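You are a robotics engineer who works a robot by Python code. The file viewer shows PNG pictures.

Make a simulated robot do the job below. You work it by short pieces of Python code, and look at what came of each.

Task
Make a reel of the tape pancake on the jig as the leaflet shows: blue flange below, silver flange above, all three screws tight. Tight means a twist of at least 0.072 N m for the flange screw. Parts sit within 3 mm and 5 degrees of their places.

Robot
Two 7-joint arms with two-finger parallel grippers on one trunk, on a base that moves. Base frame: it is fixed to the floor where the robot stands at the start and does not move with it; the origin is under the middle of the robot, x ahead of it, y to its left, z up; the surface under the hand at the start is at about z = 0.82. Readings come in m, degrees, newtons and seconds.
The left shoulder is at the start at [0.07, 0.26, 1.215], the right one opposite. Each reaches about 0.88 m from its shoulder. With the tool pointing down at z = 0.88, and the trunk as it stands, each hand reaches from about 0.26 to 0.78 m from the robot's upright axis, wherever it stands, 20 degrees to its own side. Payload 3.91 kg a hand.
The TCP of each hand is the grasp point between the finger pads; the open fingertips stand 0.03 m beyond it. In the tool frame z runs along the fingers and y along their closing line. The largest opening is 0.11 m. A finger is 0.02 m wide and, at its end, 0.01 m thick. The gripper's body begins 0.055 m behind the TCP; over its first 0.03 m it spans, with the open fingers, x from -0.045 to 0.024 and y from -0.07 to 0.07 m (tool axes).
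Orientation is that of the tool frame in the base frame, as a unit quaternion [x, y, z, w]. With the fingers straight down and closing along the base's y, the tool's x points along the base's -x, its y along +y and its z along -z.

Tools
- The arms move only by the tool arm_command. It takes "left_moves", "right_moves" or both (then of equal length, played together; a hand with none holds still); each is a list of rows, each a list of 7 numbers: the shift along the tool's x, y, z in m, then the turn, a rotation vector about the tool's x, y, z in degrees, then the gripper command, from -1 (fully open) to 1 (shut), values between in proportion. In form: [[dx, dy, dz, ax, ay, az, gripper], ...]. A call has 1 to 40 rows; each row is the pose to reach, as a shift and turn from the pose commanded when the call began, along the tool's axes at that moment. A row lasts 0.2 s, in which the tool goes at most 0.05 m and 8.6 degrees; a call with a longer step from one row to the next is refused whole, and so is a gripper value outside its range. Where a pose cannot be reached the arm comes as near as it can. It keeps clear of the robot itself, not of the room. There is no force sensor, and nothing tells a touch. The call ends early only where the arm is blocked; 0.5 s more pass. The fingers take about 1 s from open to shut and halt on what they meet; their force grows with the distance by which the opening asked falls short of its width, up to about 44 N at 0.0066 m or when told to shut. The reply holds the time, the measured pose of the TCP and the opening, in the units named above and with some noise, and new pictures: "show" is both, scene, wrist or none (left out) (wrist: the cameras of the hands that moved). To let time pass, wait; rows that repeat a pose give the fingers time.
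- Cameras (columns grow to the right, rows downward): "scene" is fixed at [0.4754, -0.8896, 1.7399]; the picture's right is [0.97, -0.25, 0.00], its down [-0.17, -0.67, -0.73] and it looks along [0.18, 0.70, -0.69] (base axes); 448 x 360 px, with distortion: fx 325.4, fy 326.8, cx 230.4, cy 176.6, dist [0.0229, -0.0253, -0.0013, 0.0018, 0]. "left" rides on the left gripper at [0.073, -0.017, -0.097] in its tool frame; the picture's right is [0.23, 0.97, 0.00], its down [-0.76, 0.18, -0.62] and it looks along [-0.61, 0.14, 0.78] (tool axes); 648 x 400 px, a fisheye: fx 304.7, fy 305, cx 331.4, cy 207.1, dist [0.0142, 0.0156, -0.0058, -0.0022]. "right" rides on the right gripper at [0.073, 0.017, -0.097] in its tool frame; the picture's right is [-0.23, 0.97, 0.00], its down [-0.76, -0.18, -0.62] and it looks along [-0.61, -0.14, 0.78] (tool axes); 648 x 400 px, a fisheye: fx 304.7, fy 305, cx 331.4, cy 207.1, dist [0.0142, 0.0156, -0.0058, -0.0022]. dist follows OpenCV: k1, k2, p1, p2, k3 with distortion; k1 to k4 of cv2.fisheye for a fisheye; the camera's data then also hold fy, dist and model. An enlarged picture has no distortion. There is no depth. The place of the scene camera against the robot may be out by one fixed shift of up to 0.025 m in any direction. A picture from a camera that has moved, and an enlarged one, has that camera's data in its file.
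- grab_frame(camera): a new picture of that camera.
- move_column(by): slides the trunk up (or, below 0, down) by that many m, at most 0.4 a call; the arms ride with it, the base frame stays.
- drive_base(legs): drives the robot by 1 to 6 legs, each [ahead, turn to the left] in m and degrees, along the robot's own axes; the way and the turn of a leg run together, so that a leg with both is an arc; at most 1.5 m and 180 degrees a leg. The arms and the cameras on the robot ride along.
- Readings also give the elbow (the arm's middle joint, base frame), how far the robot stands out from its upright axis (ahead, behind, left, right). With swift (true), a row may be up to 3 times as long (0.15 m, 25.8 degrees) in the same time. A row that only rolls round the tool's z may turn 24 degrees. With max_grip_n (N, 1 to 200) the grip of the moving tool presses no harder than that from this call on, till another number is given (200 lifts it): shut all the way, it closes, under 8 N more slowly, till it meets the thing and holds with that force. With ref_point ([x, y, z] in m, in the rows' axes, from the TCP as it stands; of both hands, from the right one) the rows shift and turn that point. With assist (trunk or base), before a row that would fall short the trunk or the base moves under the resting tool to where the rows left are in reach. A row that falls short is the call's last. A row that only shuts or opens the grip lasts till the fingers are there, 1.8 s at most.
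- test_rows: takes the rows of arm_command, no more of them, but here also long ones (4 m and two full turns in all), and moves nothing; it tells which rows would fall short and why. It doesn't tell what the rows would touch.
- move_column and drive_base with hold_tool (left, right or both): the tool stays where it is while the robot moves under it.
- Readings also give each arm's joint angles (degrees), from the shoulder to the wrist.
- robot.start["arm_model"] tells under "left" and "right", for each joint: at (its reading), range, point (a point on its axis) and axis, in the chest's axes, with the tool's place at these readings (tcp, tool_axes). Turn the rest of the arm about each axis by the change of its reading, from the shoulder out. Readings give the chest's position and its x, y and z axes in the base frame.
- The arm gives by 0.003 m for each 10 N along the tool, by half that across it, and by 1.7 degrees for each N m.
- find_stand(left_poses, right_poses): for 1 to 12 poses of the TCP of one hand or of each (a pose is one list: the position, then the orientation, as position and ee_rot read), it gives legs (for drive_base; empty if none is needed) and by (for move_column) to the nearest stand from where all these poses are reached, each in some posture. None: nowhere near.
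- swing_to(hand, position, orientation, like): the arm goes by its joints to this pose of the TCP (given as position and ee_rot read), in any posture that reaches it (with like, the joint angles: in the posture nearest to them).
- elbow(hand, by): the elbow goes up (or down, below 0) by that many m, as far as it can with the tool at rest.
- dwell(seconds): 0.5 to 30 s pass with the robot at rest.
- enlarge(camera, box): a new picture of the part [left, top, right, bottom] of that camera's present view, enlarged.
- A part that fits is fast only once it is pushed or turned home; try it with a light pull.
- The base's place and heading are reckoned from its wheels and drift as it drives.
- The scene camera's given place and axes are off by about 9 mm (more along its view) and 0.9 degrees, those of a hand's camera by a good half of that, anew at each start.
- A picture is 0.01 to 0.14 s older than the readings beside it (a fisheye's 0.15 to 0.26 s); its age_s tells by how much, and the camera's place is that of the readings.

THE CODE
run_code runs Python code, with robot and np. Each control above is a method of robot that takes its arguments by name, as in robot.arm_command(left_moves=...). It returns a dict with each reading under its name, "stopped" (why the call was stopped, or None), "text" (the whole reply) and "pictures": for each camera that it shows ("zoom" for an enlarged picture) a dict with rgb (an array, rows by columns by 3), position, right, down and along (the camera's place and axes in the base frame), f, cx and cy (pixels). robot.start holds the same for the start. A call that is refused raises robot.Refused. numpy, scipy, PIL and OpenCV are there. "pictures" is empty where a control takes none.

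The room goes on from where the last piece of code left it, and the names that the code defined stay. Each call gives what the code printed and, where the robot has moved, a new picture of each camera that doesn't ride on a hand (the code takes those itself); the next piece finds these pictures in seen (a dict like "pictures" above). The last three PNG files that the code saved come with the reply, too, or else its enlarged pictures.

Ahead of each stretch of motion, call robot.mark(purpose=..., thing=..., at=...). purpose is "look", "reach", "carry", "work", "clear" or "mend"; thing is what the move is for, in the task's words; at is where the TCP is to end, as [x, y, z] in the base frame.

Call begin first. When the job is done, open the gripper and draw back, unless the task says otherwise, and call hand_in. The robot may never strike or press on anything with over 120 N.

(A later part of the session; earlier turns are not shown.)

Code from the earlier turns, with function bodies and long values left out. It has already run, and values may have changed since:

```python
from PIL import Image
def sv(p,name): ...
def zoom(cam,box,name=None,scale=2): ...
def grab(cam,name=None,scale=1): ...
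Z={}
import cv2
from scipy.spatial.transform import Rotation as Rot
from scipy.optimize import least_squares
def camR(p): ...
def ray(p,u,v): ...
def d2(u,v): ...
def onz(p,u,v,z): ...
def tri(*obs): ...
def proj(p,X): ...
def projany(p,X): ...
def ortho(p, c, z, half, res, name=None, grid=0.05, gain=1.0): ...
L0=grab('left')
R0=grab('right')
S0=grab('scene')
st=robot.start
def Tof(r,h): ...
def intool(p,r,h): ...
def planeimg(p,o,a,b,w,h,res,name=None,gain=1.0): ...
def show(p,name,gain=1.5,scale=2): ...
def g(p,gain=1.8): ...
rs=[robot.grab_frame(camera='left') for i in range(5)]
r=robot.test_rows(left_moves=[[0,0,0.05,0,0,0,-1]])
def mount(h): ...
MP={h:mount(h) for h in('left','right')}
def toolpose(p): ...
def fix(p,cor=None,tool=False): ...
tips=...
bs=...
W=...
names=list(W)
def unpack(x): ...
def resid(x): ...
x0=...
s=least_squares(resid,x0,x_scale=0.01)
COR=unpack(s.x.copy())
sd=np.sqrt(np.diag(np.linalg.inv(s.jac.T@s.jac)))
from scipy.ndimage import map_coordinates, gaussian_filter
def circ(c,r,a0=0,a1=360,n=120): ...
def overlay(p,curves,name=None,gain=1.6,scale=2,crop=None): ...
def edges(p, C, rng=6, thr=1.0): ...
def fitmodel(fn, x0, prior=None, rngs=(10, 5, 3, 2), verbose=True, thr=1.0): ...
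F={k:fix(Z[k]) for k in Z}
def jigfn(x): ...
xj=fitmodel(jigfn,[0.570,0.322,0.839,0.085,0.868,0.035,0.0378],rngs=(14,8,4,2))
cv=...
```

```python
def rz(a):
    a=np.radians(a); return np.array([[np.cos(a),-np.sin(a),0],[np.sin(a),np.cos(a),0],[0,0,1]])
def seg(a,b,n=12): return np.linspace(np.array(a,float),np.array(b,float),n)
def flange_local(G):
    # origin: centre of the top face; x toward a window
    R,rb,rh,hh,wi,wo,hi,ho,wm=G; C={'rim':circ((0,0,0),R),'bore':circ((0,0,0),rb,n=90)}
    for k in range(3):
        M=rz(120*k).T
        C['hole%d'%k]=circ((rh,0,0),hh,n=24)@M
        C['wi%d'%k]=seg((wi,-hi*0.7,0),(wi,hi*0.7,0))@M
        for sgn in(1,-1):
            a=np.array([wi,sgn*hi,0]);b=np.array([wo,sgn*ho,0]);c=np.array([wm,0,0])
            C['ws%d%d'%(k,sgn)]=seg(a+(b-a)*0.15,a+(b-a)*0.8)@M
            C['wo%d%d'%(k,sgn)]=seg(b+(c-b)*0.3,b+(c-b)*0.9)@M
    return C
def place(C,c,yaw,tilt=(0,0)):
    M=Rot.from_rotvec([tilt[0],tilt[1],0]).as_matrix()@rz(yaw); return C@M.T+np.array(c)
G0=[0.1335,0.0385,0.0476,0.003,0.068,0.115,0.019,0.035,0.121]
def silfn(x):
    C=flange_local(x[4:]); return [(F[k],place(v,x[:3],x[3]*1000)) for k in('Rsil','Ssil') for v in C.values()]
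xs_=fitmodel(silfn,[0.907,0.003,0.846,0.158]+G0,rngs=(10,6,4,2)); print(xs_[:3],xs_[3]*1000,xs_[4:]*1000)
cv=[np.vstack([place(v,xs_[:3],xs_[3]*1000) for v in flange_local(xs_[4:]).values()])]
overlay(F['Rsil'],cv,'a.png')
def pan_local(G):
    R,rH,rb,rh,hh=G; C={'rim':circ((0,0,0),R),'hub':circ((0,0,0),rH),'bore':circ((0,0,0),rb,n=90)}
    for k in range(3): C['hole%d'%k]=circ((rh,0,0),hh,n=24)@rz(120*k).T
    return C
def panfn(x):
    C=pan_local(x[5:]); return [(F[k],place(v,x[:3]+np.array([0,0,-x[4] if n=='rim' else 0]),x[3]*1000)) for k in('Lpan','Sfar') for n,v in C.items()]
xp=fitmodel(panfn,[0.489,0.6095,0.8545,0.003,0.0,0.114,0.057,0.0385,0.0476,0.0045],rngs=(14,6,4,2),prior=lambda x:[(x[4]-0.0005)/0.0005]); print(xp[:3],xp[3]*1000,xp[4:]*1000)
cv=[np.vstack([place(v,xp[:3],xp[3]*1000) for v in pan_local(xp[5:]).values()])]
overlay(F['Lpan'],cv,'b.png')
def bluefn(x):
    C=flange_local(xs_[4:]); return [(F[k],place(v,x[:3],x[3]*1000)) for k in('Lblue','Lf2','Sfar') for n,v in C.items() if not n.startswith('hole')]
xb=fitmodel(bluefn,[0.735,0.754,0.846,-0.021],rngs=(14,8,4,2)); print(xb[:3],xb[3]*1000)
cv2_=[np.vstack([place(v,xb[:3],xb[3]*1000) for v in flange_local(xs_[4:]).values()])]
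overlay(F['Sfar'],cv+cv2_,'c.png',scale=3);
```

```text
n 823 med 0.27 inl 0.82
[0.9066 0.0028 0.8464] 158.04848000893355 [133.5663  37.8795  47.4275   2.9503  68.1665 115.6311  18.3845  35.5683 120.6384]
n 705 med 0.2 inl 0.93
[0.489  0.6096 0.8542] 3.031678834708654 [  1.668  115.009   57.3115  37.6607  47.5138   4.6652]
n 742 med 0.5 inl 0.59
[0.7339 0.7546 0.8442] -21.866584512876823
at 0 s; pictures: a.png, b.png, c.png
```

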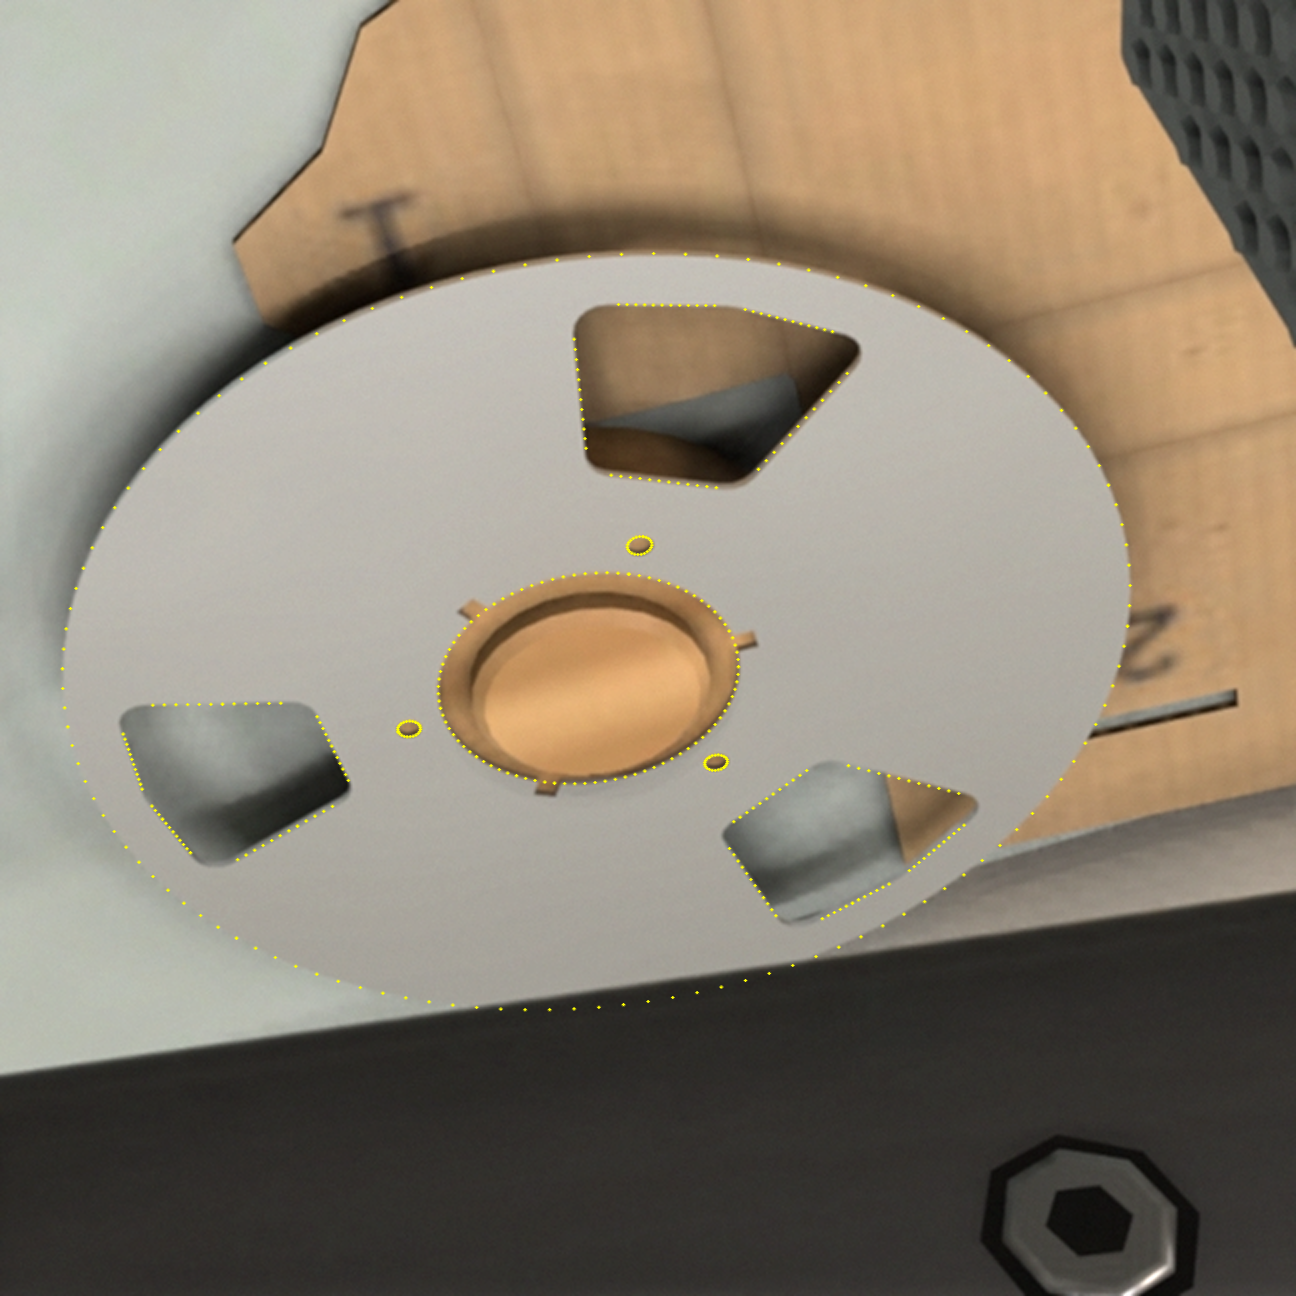

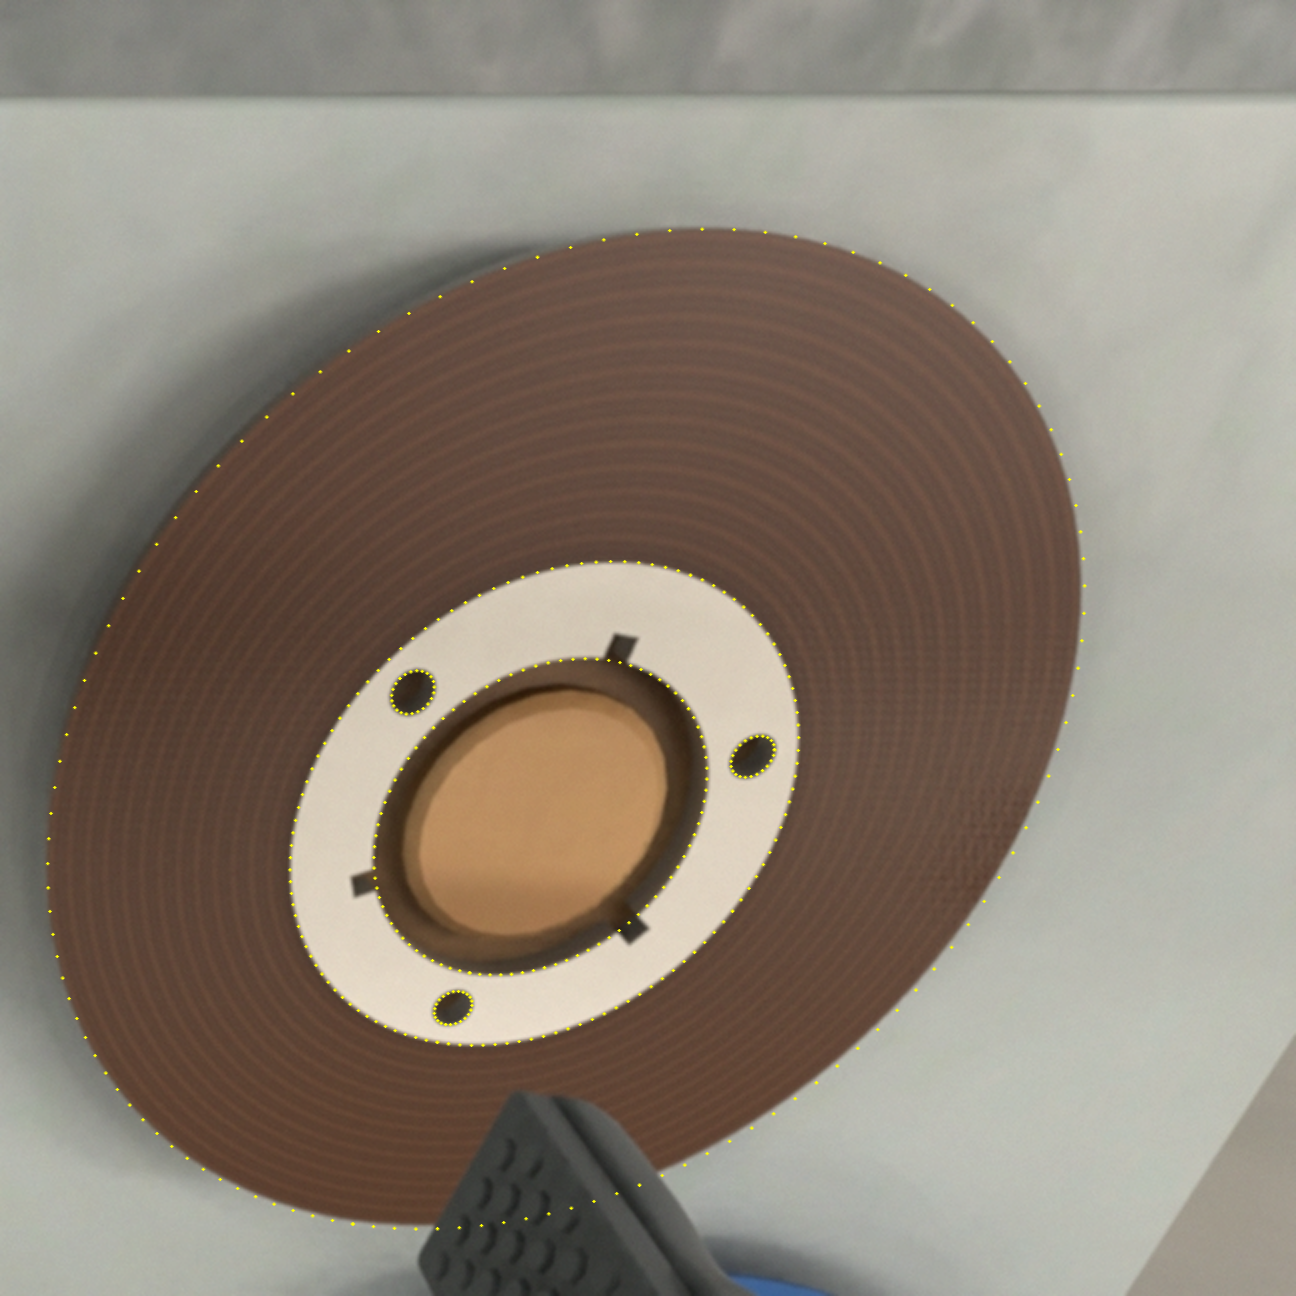

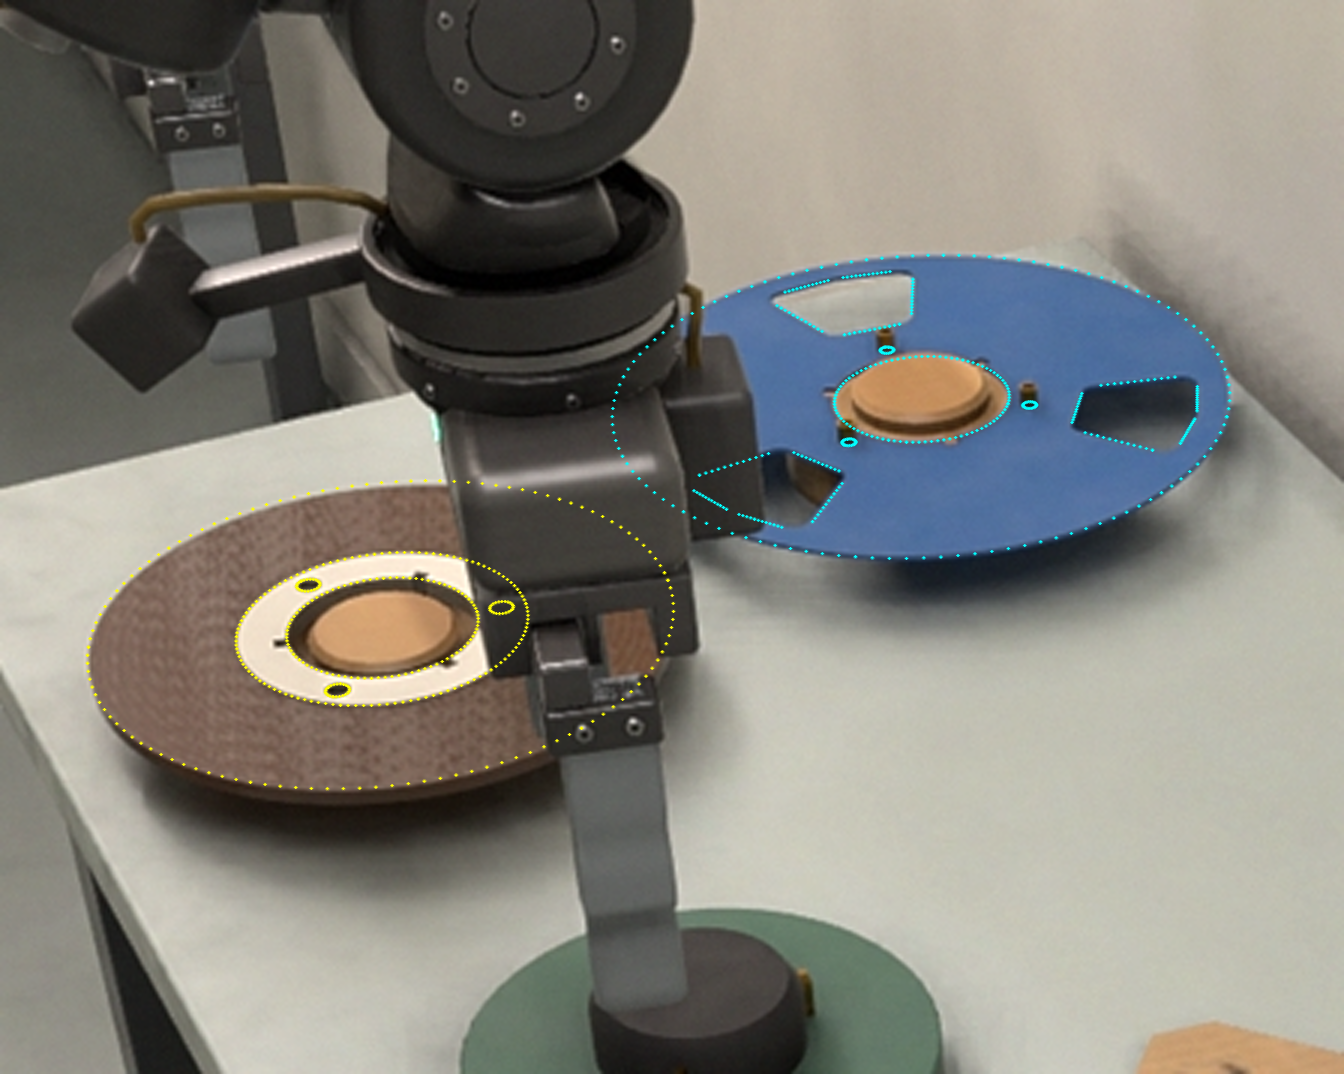

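```python
AM=robot.start['arm_model']; GF=xs_[4:].copy(); GP=xp[5:].copy()
def fk(h,q,all_=False):
    m=AM[h]; R=np.eye(3); t=np.zeros(3); pts=[];ax=[]
    for i in range(7):
        a=np.array(m['axis'][i]);a/=np.linalg.norm(a);pt=np.array(m['point'][i]); pts.append(R@pt+t); ax.append(R@a)
        Ri=Rot.from_rotvec(a*np.radians(q[i]-m['at'][i])).as_matrix(); t=t+R@(pt-Ri@pt); R=R@Ri
    P=R@np.array(m['tcp'])+t; RR=R@np.array(m['tool_axes']).T
    return (P,RR,np.array(pts),np.array(ax)) if all_ else (P,RR)
def ik(h,P,R,q0,it=80,center=0.0):
    rg=np.array(AM[h]['range']); q=np.array(q0,float)
    for _ in range(it):
        p,r,pts,ax=fk(h,q,True); e=np.r_[P-p,0.3*Rot.from_matrix(R@r.T).as_rotvec()]
        J=np.vstack([np.cross(ax,p-pts).T,0.3*ax.T]); Ji=J.T@np.linalg.inv(J@J.T+1e-4*np.eye(6))
        u=(q-rg.mean(1))/(0.5*(rg[:,1]-rg[:,0])); gq=-center*u**5
        dq=Ji@e+(np.eye(7)-Ji@J)@gq; dq*=min(1,0.3/np.abs(dq).max())
        q=np.clip(q+np.degrees(dq),rg[:,0]+1,rg[:,1]-1)
        if center==0 and np.linalg.norm(e)<1e-4: break
    return q,np.linalg.norm(e)
def down(phi):  # fingers down, tool y at azimuth phi
    a=np.radians(phi); y=np.array([np.cos(a),np.sin(a),0]); z=np.array([0,0,-1.]); return np.array([np.cross(y,z),y,z]).T
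def dirv(a): return np.array([np.cos(np.radians(a)),np.sin(np.radians(a)),0])
def chain(h,poses,base,zc=1.2142,q0=None):
    q=np.array(q0 if q0 is not None else AM[h]['at'],float); B=rz(base[2]); o=np.array([base[0],base[1],zc])
    for n,P,R in poses:
        p0,r0=fk(h,q); Pc=B.T@(np.array(P)-o); Rc=B.T@R; rv=Rot.from_matrix(Rc@r0.T).as_rotvec()
        for s in np.linspace(0,1,8)[1:]: q,e=ik(h,p0+s*(Pc-p0),Rot.from_rotvec(rv*s).as_matrix()@r0,q,it=12,center=0.1)
        q,e=ik(h,Pc,Rc,q); el=B@fk(h,q,True)[2][3]+o
        print(h,n.ljust(10),np.round(q),'err %.4f'%e,'elbow',el.round(2))
JIG=np.array([0.5715,0.3206,0.841]); KEY=13.3
BL=np.array([0.7339,0.7546,0.846]); PAN=np.array([0.489,0.6096,0.854]); SIL=np.array([0.9066,0.0028,0.846])
def at(c,r,a,z): p=c+r*dirv(a); p[2]=z; return p
base=(0.10,0.31,20)
chain('left',[('blue',at(BL,.0937,218.1,.866),down(38.1)),('jig',at(JIG,.0937,193.3,.872),down(13.3)),('pan',at(PAN,.115,138,.87),down(48)),('panjig',at(JIG,.115,88,.87),down(-2))],base)
chain('right',[('pan',at(PAN,.115,-42,.87),down(138+45)),('panjig',at(JIG,.115,-92,.87),down(178-45)),('sil',at(SIL,.0937,158,.866),down(158)),('siljig',at(JIG,.0937,193.3,.88),down(193.3)),('rack',(0.564,0.088,0.875),down(193)),('rack',(0.564,0.088,0.875),down(103))],base)
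print(AM['right']['axis'][6],AM['left']['axis'][6])
```

```text
left blue       [-65. 146.  45.  77. -47.  20.  87.] err 0.2799 elbow [0.3  0.86 1.33]
left jig        [-65. 146.  70. 131. -61. -15. 141.] err 0.4858 elbow [0.3  0.86 1.34]
left pan        [-65. 146.  39. 125. -46.  -8. 115.] err 0.0738 elbow [0.3  0.87 1.33]
left panjig     [-65. 146.  62. 109. -55.  -1.  88.] err 0.3761 elbow [0.3  0.86 1.34]
right pan        [ 123.  -22. -146.   77.   24.   47. -171.] err 0.3312 elbow [0.48 0.34 1.38]
right panjig     [ 112.   24. -146.  126.  -38.   -7. -171.] err 0.1806 elbow [0.62 0.07 1.32]
right sil        [ 135.   16. -146.  100.   -8.   53. -171.] err 0.5548 elbow [0.55 0.1  1.46]
right siljig     [ 114.    0. -145.  132.  -33.  -12. -171.] err 0.3622 elbow [0.58 0.23 1.34]
right rack       [  94.   60. -115.  132.  -73.  -13. -171.] err 0.5889 elbow [ 0.56 -0.13  1.22]
right rack       [  95.   60. -117.  132.  -71.  -13. -171.] err 0.1192 elbow [ 0.56 -0.13  1.22]
[0.0002, 0.0002, -1.0] [-0.0002, -0.0004, 1.0]
at 0 s; pictures: none, as the robot has not moved
```

```python
def ik(h,P,R,q0,wq=0.002,wl=0.01):
    rg=np.array(AM[h]['range']); q0=np.clip(np.array(q0,float),rg[:,0]+0.6,rg[:,1]-0.6); mid=rg.mean(1); hw=0.5*(rg[:,1]-rg[:,0])
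    def f(q):
        p,r=fk(h,q); u=(q-mid)/hw
        return np.r_[p-P,0.3*Rot.from_matrix(r@R.T).as_rotvec(),wq*np.radians(q-q0),wl*0.3*u**8]
    s=least_squares(f,q0,bounds=(rg[:,0]+0.5,rg[:,1]-0.5),x_scale=50,max_nfev=40,xtol=1e-5,ftol=1e-6)
    return s.x,np.linalg.norm(s.fun[:6])
def chain(h,poses,base,zc=1.2142,q0=None):
    q=np.array(q0 if q0 is not None else AM[h]['at'],float); B=rz(base[2]); o=np.array([base[0],base[1],zc])
    for n,P,R in poses:
        p0,r0=fk(h,q); Pc=B.T@(np.array(P)-o); Rc=B.T@R; rv=Rot.from_matrix(Rc@r0.T).as_rotvec()
        for s in np.linspace(0,1,5)[1:]: q,e=ik(h,p0+s*(Pc-p0),Rot.from_rotvec(rv*s).as_matrix()@r0,q)
        el=B@fk(h,q,True)[2][3]+o
        print(h,n.ljust(10),np.round(q),'err %.4f'%e,'elbow',el.round(2))
    return q
chain('left',[('blue',at(BL,.0937,218.1,.866),down(38.1)),('jig',at(JIG,.0937,193.3,.872),down(13.3)),('pan',at(PAN,.115,138,.87),down(48)),('panjig',at(JIG,.115,88,.87),down(-2))],base)
chain('right',[('over',(0.55,0.3,1.1),down(20)),('pan',at(PAN,.115,-42,.87),down(-132)),('panjig',at(JIG,.115,-92,.87),down(-182)),('sil',at(SIL,.0937,158,.866),down(-22)),('siljig',at(JIG,.0937,193.3,.88),down(13.3)),('rack',(0.564,0.088,0.875),down(13)),('rack',(0.564,0.088,0.875),down(-77))],base)
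for h in AM:
    p,r,pts,ax=fk(h,AM[h]['at'],True); print(np.linalg.norm(pts[3]-pts[1]),np.linalg.norm(pts[5]-pts[3]), max(np.linalg.norm(fk(h,[0,0,0,e,0,0,0],True)[2][5]-fk(h,[0,0,0,e,0,0,0],True)[2][1]) for e in range(2,60,2)))
```

```text
left blue       [-65. 146.  42. 102. -38.  10.  85.] err 0.1691 elbow [0.3  0.86 1.33]
left jig        [-65. 146.  59. 138. -36.  -1.  93.] err 0.3174 elbow [0.3  0.86 1.34]
left pan        [-65. 146.  35. 128. -41.  -6. 109.] err 0.0398 elbow [0.3  0.87 1.33]
left panjig     [-65. 146.  54. 126. -38.   1.  66.] err 0.2527 elbow [0.3  0.86 1.33]
right over       [ 132.   23. -115.  126.  -62.   27.  -80.] err 0.0000 elbow [0.56 0.07 1.44]
right pan        [  93.  -11. -114.   70.  -67.   11.   55.] err 0.0000 elbow [0.56 0.31 1.22]
right panjig     [  96.   37. -119.  126.  -66.  -10.  107.] err 0.0000 elbow [0.62 0.   1.23]
right sil        [  95.   44. -124.   63.  -64.   16. -116.] err 0.0000 elbow [ 0.61 -0.04  1.22]
right siljig     [  97.   15. -118.  132.  -66.  -12.  -60.] err 0.0000 elbow [0.63 0.15 1.24]
right rack       [  98.   59. -121.  132.  -69.  -12. -104.] err 0.0000 elbow [ 0.57 -0.13  1.23]
right rack       [  98.   59. -121.  132.  -69.  -12.  -14.] err 0.0000 elbow [ 0.57 -0.13  1.23]
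0.37969267835974924 0.2782082313663634 0.6907632812447202
0.37974615205423745 0.29919433483941504 0.690927120672554
at 0 s; pictures: none, as the robot has not moved
```

```python
CMD={'left':(np.array([0.4577,0.4374,1.1253]),down(90)),'right':(np.array([0.527,-0.0222,1.1852]),down(90))}
def rel(h,P,R,gq=-1,P0R0=None):
    P0,R0=P0R0 or CMD[h]
    return [float(v) for v in list(R0.T@(np.array(P)-P0))+list(np.degrees(Rot.from_matrix(R0.T@R).as_rotvec()))+[gq]]
def tochest(P,R,base,dz=0):
    B=rz(base[2]); return B.T@(np.array(P)-[base[0],base[1],-0.0])+[0,0,-dz],B.T@R
LP=[('blue',at(BL,.0937,218.1,.866),down(38.1)),('jig',at(JIG,.0937,193.3,.872),down(13.3)),('pan',at(PAN,.115,138,.87),down(48)),('panjig',at(JIG,.115,88,.87),down(-2))]
for dz in(0,-0.15,-0.25):
    print(dz,robot.test_rows(left_moves=[rel('left',*tochest(P,R,base,dz)) for n,P,R in LP])['text'])
rng=np.random.default_rng(0)
def multi(h,P,R,base,zc=1.2142,n=25):
    rg=np.array(AM[h]['range']); B=rz(base[2]); o=np.array([base[0],base[1],zc]); out=[]
    for i in range(n):
        q,e=ik(h,B.T@(P-o),B.T@R,rng.uniform(rg[:,0],rg[:,1]),wq=0.0002,wl=0.02)
        if e<0.002 and not any(np.abs(q-a).max()<15 for a in out): out.append(q); print(np.round(q),(B@fk(h,q,True)[2][3]+o).round(2))
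    return out
for n,P,R in LP[:2]: print(n); multi('left',P,R,base)
```

```text
0 left hand would fall short: row 1, 2, 3, 4 (row 1: joint 1, 2 at its end (1 is at the shoulder); short by 0.208 m and 35.0 degrees; another posture of the arm reaches the last pose; with assist the robot looks for a place from which the rows are in reach)
-0.15 left hand would fall short: row 1, 2, 3, 4 (row 1: joint 1, 2, 5 at its end (1 is at the shoulder); short by 0.159 m and 33.0 degrees; the last pose is in reach with the trunk moved by 0.1 m; with assist the robot looks for a place from which the rows are in reach)
-0.25 left hand would fall short: row 1, 2, 3, 4 (row 1: joint 2, 5 at its end (1 is at the shoulder); short by 0.17 m and 37.0 degrees; the last pose is in reach with the trunk moved by 0.2 m; with assist the robot looks for a place from which the rows are in reach)
blue
[  91.    5. -120.   48.  -67.   20.   65.] [0.43 0.72 1.2 ]
[  58.   -8.  -29.   37.   79. -111. -128.] [0.41 0.63 1.04]
[  46.   -7.   -3.   64.   -6. -111.  -59.] [0.37 0.64 0.98]
[ 96. -21. 137.  54.  54.  29. 157.] [0.46 0.6  1.23]
jig
at 0 s; pictures: scene
```

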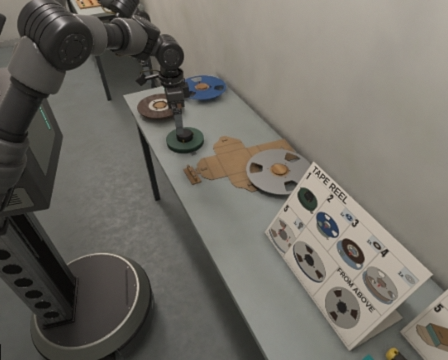

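```python
def ikdown(h,P,q0,wq=0.001,wl=0.01):
    rg=np.array(AM[h]['range'])[:6]; q0=np.clip(np.array(q0[:6],float),rg[:,0]+2.1,rg[:,1]-2.1); mid=rg.mean(1); hw=0.5*(rg[:,1]-rg[:,0])
    def f(q):
        p,r=fk(h,np.r_[q,0]); u=(q-mid)/hw
        return np.r_[p-P,0.3*(r[:,2]-[0,0,-1]),wq*np.radians(q-q0),wl*0.3*u**8]
    s=least_squares(f,q0,bounds=(rg[:,0]+2,rg[:,1]-2),x_scale=50,max_nfev=25,xtol=1e-4,ftol=1e-5)
    return s.x,np.linalg.norm(s.fun[:6])
import time;t0=time.time()
for dz in(-0.1,0,0.1):
    print('dz',dz,' y from 0.5 to -0.3')
    for x in np.arange(0.75,0.24,-0.05):
        q=np.array([95,30,-120,90,-66,0.]); row=''
        for y in np.arange(0.5,-0.31,-0.05):
            q1,e=ikdown('left',np.array([x,y,0.87-1.2142-dz]),q); row+='#' if e<0.002 else '.'
            if e<0.002:q=q1
        print('%.2f'%x,row)
print(time.time()-t0)
```

```text
dz -0.1  y from 0.5 to -0.3
0.75 .................
0.70 ...#####.........
0.65 ###########......
0.60 ############.....
0.55 ############.....
0.50 #############....
0.45 #############....
0.40 #############....
0.35 ####..#######....
0.30 .#.......####....
0.25 ..........##.....
dz 0  y from 0.5 to -0.3
0.75 .................
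0.70 ...####..........
0.65 ###########......
0.60 ############.....
0.55 ############.....
0.50 #############....
0.45 #############....
0.40 #############....
0.35 #############....
0.30 ###....######....
0.25 ##.......###.....
dz 0.1  y from 0.5 to -0.3
0.75 .................
0.70 .................
0.65 .########........
0.60 ###########......
0.55 ############.....
0.50 #############....
0.45 #############....
0.40 #############....
0.35 #############....
0.30 #############....
0.25 ############.....
7.836261510848999
at 0 s; pictures: none, as the robot has not moved
```

```python
p=zoom('scene',[20,90,260,360],'a.png'); p['cam']='scene'
S=fix(S0)
def unproj(p,u,v,z):
    s=least_squares(lambda x:projany(p,np.array([x[0],x[1],z]))-[u,v],[0.6,0.2]); return np.r_[s.x,z]
nT=dirv(13.3); tT=dirv(103.3)
def uv_(P): return np.array([np.dot(P,nT),np.dot(P,tT)])
print('leg',uv_(unproj(S,157,200,0)),'corner',uv_(unproj(S,124,95,0.819)),'edge',uv_(unproj(S,268,359,0.819)),'back corner',uv_(unproj(S,216,72,0.819)),'wall',uv_(unproj(S,290,145,0.819)),'driver',uv_(unproj(S,393,354,0.835)),unproj(S,393,354,0.835))
stand=(*(0.19*nT+0.32*tT)[:2],13.3); print(stand)
ql=chain('left',[('above',at(BL,.0937,218.1,1.03),down(38.1)),('blue',at(BL,.0937,218.1,.866),down(38.1)),('mid',at(JIG,.2,100,.92),down(-40)),('jig',at(JIG,.0937,73.3,.872),down(-106.7))],stand,q0=[110,10,-125,60,-60,30,65])
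qr=chain('right',[('park',0.6*nT-0.08*tT+[0,0,1.08],down(30)),('pan',at(PAN,.12,-51.7,.87),down(-51.7)),('panjig',at(JIG,.12,-101.4,.87),down(-101.4)),('sil',at(SIL,.0937,158,.866),down(-22)),('siljig',at(JIG,.0937,193.3,.88),down(13.3)),('rack',(0.564,0.088,0.875),down(13))],stand)
chain('left',[('pan',at(PAN,.12,128.3,.87),down(-51.7)),('panjig',at(JIG,.12,78.6,.87),down(-101.4))],stand,q0=ql);
```

```text
leg [0.5216 0.6732] corner [0.4882 0.7266] edge [ 0.4749 -0.7635] back corner [1.0545 0.7329] wall [ 1.0366 -0.0672] driver [ 0.7565 -0.9043] [ 0.9443 -0.706   0.835 ]
(np.float64(0.11128806992745338), np.float64(0.3551266893544081), 13.3)
left above      [ 114.   16. -124.   78.  -69.   28.   85.] err 0.0000 elbow [0.44 0.78 1.35]
left blue       [  94.   17. -119.   71.  -64.   12.   81.] err 0.0000 elbow [0.46 0.79 1.22]
left mid        [ 103.    6. -115.  108.  -63.    5.   47.] err 0.0000 elbow [0.48 0.72 1.29]
left jig        [  95.  -12. -116.   79.  -65.   10.  -28.] err 0.0000 elbow [0.5  0.6  1.23]
right park       [ 141.   55. -134.  125.  -76.   22. -135.] err 0.0000 elbow [ 0.47 -0.14  1.38]
right pan        [  94.  -11. -114.   82.  -66.    7.  -22.] err 0.0000 elbow [0.57 0.3  1.23]
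right panjig     [  96.   36. -120.  129.  -66.  -12.   24.] err 0.0000 elbow [ 0.6  -0.    1.23]
right sil        [  93.   37. -124.   55.  -64.   20. -123.] err 0.0000 elbow [ 0.6  -0.01  1.21]
right siljig     [  97.   15. -118.  134.  -66.  -13.  -65.] err 0.0000 elbow [0.62 0.14 1.24]
right rack       [  98.   57. -121.  128.  -68.  -11. -112.] err 0.0000 elbow [ 0.53 -0.12  1.23]
left pan        [  96.   40. -121.  132.  -67.  -14.   23.] err 0.0000 elbow [0.37 0.91 1.23]
left panjig     [  95.   -8. -116.   83.  -64.    8.  -23.] err 0.0000 elbow [0.5  0.63 1.23]
at 0 s; pictures: a.png
```

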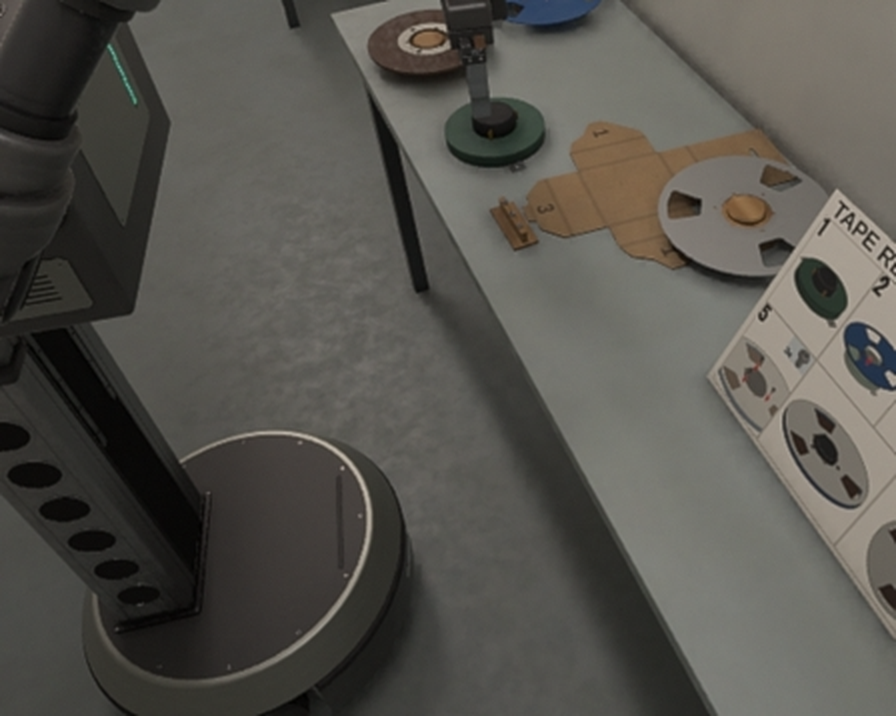

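```python
LOG=[]
def quat(R): return [float(v) for v in Rot.from_matrix(R).as_quat()]
def fl(v): return [float(a) for a in v]
def brief(r,hs=('left','right')):
    global LAST; LAST=r; LOG.append({k:v for k,v in r.items() if k!='pictures'})
    print('t',r.get('t'),'stopped',r['stopped'])
    for h in hs:
        t,R=Tof(r,h); print(h,t,'phi %.1f'%np.degrees(np.arctan2(R[1,1],R[0,1])),'z',R[:,2].round(3),'open',r[h+'_opening'],r[h+'_joint angles'],'err mm',((t-CMD[h][0])*1000).round(1))
P,R=tochest(at(BL,.0937,218.1,1.03),down(38.1),stand); print(P)
robot.mark(purpose='reach',thing='blue flange',at=fl(at(BL,.0937,218.1,0.866)))
r=robot.swing_to(hand='left',position=fl(P),orientation=quat(R),like=[114,16,-124,78,-69,28,85])
CMD['left']=(P,R); brief(r); print(r['text'])
```

```text
[0.6128 0.2062 1.03  ]
t 5.5 stopped None
left [0.614  0.2057 1.0306] phi 24.7 z [ 0.001 -0.003 -1.   ] open 0.1102 [112.7, 17.0, -120.9, 77.2, -71.2, 26.4, 83.3] err mm [ 1.2 -0.5  0.6]
right [ 0.5266 -0.0219  1.1847] phi 90.0 z [ 0.  0. -1.] open 0.1098 [142.9, -7.2, -137.0, 85.9, -36.9, 55.7, -172.2] err mm [-0.4  0.3 -0.5]
t: 5.5
left_position: [0.614, 0.2057, 1.0306]
left_ee_rot: [0.54, 0.842, -0.001, 0.001]
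left_opening: 0.1102
left_joint angles: [112.7, 17.0, -120.9, 77.2, -71.2, 26.4, 83.3]
left_elbow: [0.417, 0.3405, 1.3436]
right_position: [0.5266, -0.0219, 1.1847]
right_ee_rot: [0.0, 1.0, 0.0, 0.0]
right_opening: 0.1098
right_joint angles: [142.9, -7.2, -137.0, 85.9, -36.9, 55.7, -172.2]
right_elbow: [0.3156, -0.193, 1.4983]
trunk travel left (down, up): [-0.725, 0.215]
robot x, y, heading: [-0.0033, -0.0011, -0.2]
stands out: [0.681, 0.284, 0.428, 0.324]
chest position: [0.0008, -0.0003, 1.2139]
chest axes: [[1.0, 0.0, 0.0], [0.0, 1.0, 0.0001], [0.0, -0.0001, 1.0]]
at 6 s; pictures: scene
```

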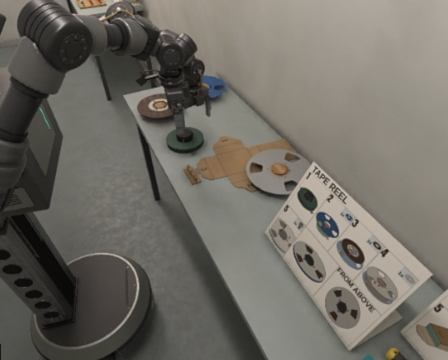

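```python
SZ={'scene':(448,360),'left':(648,400),'right':(648,400)}
def G_(cam,name=None,scale=2):
    p=grab(cam,name,scale); p['cam']=cam; return p
def zoomat(cam,pts,pad=6,name=None,p0=None,minsize=None,gain=1.4):
    p0=p0 or G_(cam); uv=projany(fix(p0),np.atleast_2d(pts)); lo=uv.min(0)-pad; hi=uv.max(0)+pad; Wd,H=SZ[cam]
    if minsize:
        c=(lo+hi)/2; hs=np.maximum((hi-lo)/2,minsize/2); lo=c-hs;hi=c+hs
    box=[int(max(0,lo[0])),int(max(0,lo[1])),int(min(Wd,hi[0]+1)),int(min(H,hi[1]+1))]
    p=zoom(cam,box); p['cam']=cam; p['box']=box
    if name: show(p,name,gain)
    return p
L1=G_('left','a.png'); print(toolpose(L1))
Z['L1scr']=zoomat('left',[[0.55,0.03,0.82],[0.59,0.04,0.82],[0.53,0.13,0.82],[0.63,0.19,0.82]],10,'b.png',L1)
R1=G_('right'); print(toolpose(R1))
```

```text
(array([0.6132, 0.2056, 1.031 ]), array([[-0.4156,  0.9096,  0.0013],
       [ 0.9095,  0.4156, -0.0049],
       [-0.005 , -0.0008, -1.    ]]))
(array([ 0.5275, -0.0221,  1.1856]), array([[-1.    , -0.0004,  0.0008],
       [-0.0004,  1.    , -0.0008],
       [-0.0008, -0.0008, -1.    ]]))
at 6 s; pictures: a.png, b.png
```

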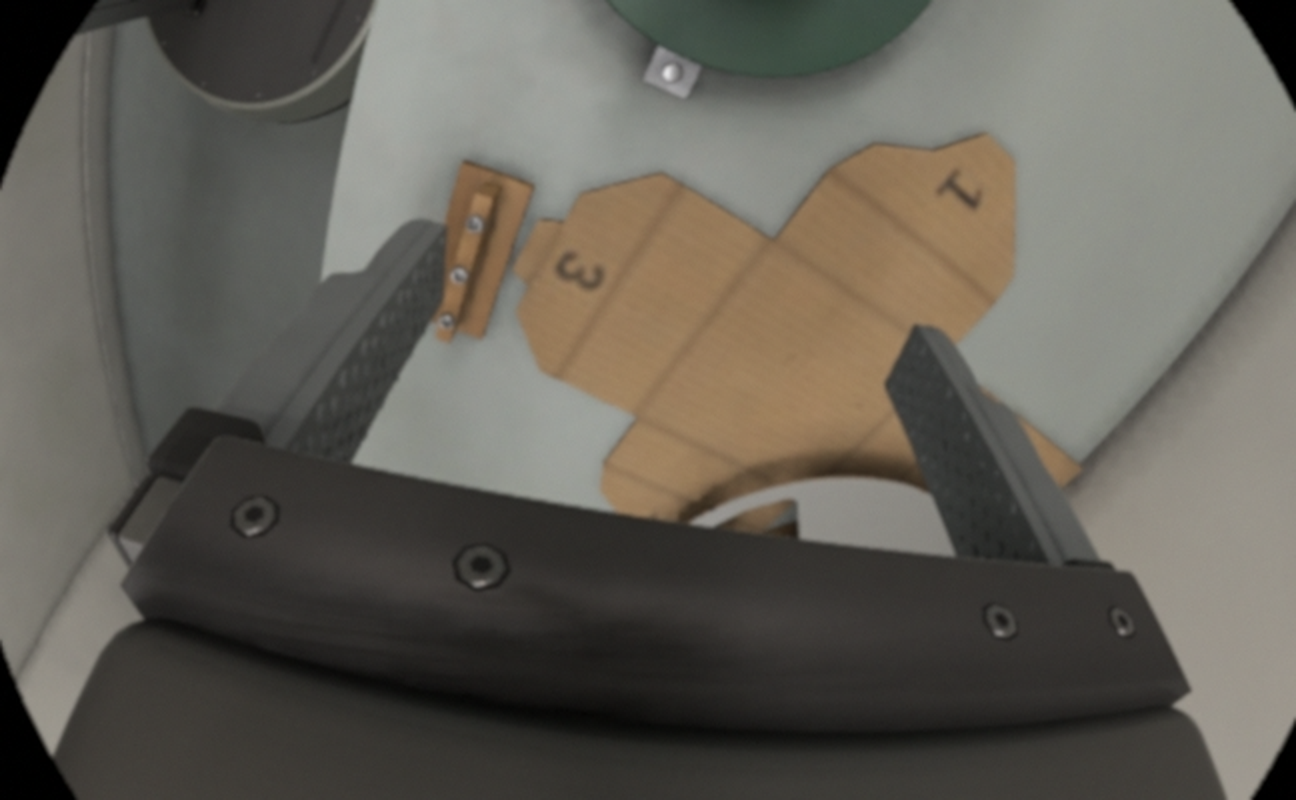

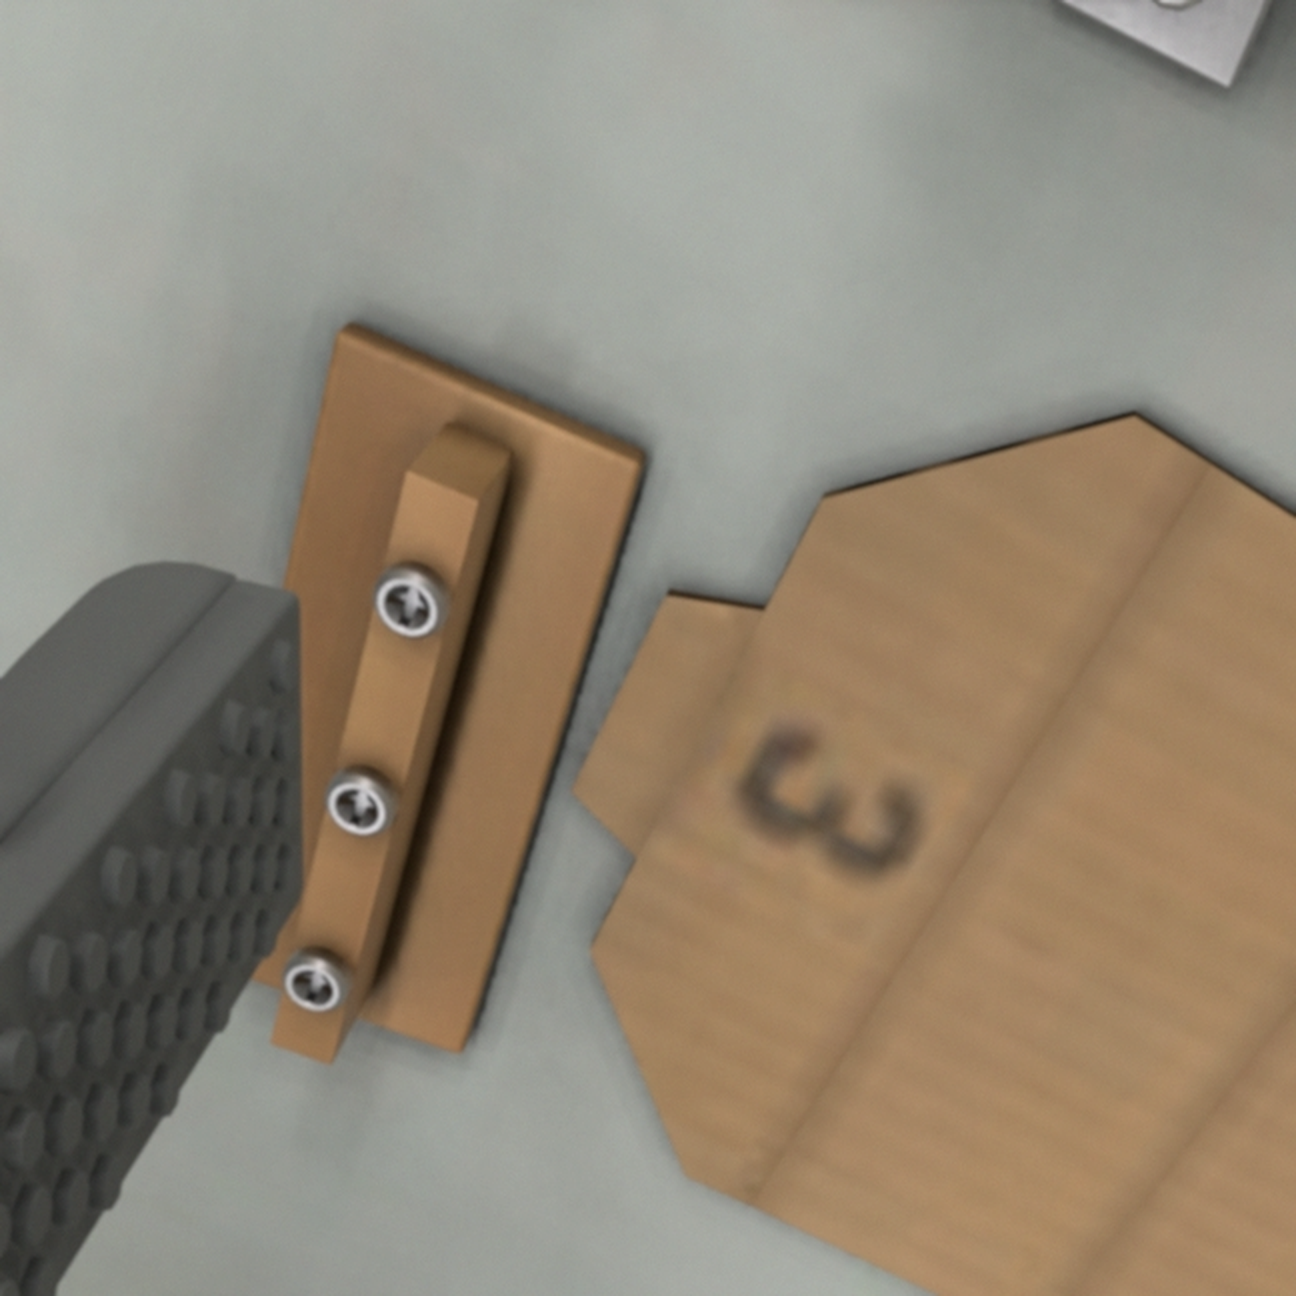

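```python
for p,r,h in((L0,st,'left'),(L1,LAST,'left'),(R0,st,'right'),(R1,LAST,'right')):
    q=intool(p,r,h); print(h,q['position'],q['right'],q['along'])
Z['L1b']=zoomat('left',[[0.584,0.216,0.82],[0.6,0.24,0.82],[0.735,0.315,0.82],[0.70,0.19,0.82]],10,'a.png',L1)
for n in('s0','s1','s2','c1','c2','c3','bolt'):
    X=s.x[23:].reshape(-1,3)[names.index(n)]; print(n,proj(fix(Z['L1scr']),X)*2+.5,proj(fix(Z['L1b']),X)*2+.5)
```

```text
left [ 0.0729 -0.018  -0.0964] [0.2274 0.9738 0.0006] [-0.6057  0.141   0.7832]
left [ 0.0735 -0.0177 -0.0972] [0.2253 0.9743 0.0008] [-0.6084  0.1401  0.7811]
right [ 0.0723  0.0169 -0.0978] [-0.2267  0.974   0.0006] [-0.6072 -0.1418  0.7817]
right [ 0.0722  0.0169 -0.0978] [-0.2266  0.974   0.0006] [-0.607  -0.1417  0.7819]
s0 [307.0241 977.9813] [-472.7368 1210.8425]
s1 [351.6433 797.4254] [-440.4273 1080.0991]
s2 [403.2105 592.6757] [-403.0867  931.8365]
c1 [1128.9615  401.0585] [122.4413 793.0834]
c2 [587.8432 937.5804] [-269.3912 1181.5876]
c3 [2510.8564  106.9119] [1123.0935  580.0871]
bolt [1161.2273  -40.3892] [145.8054 473.4241]
at 6 s; pictures: a.png
```

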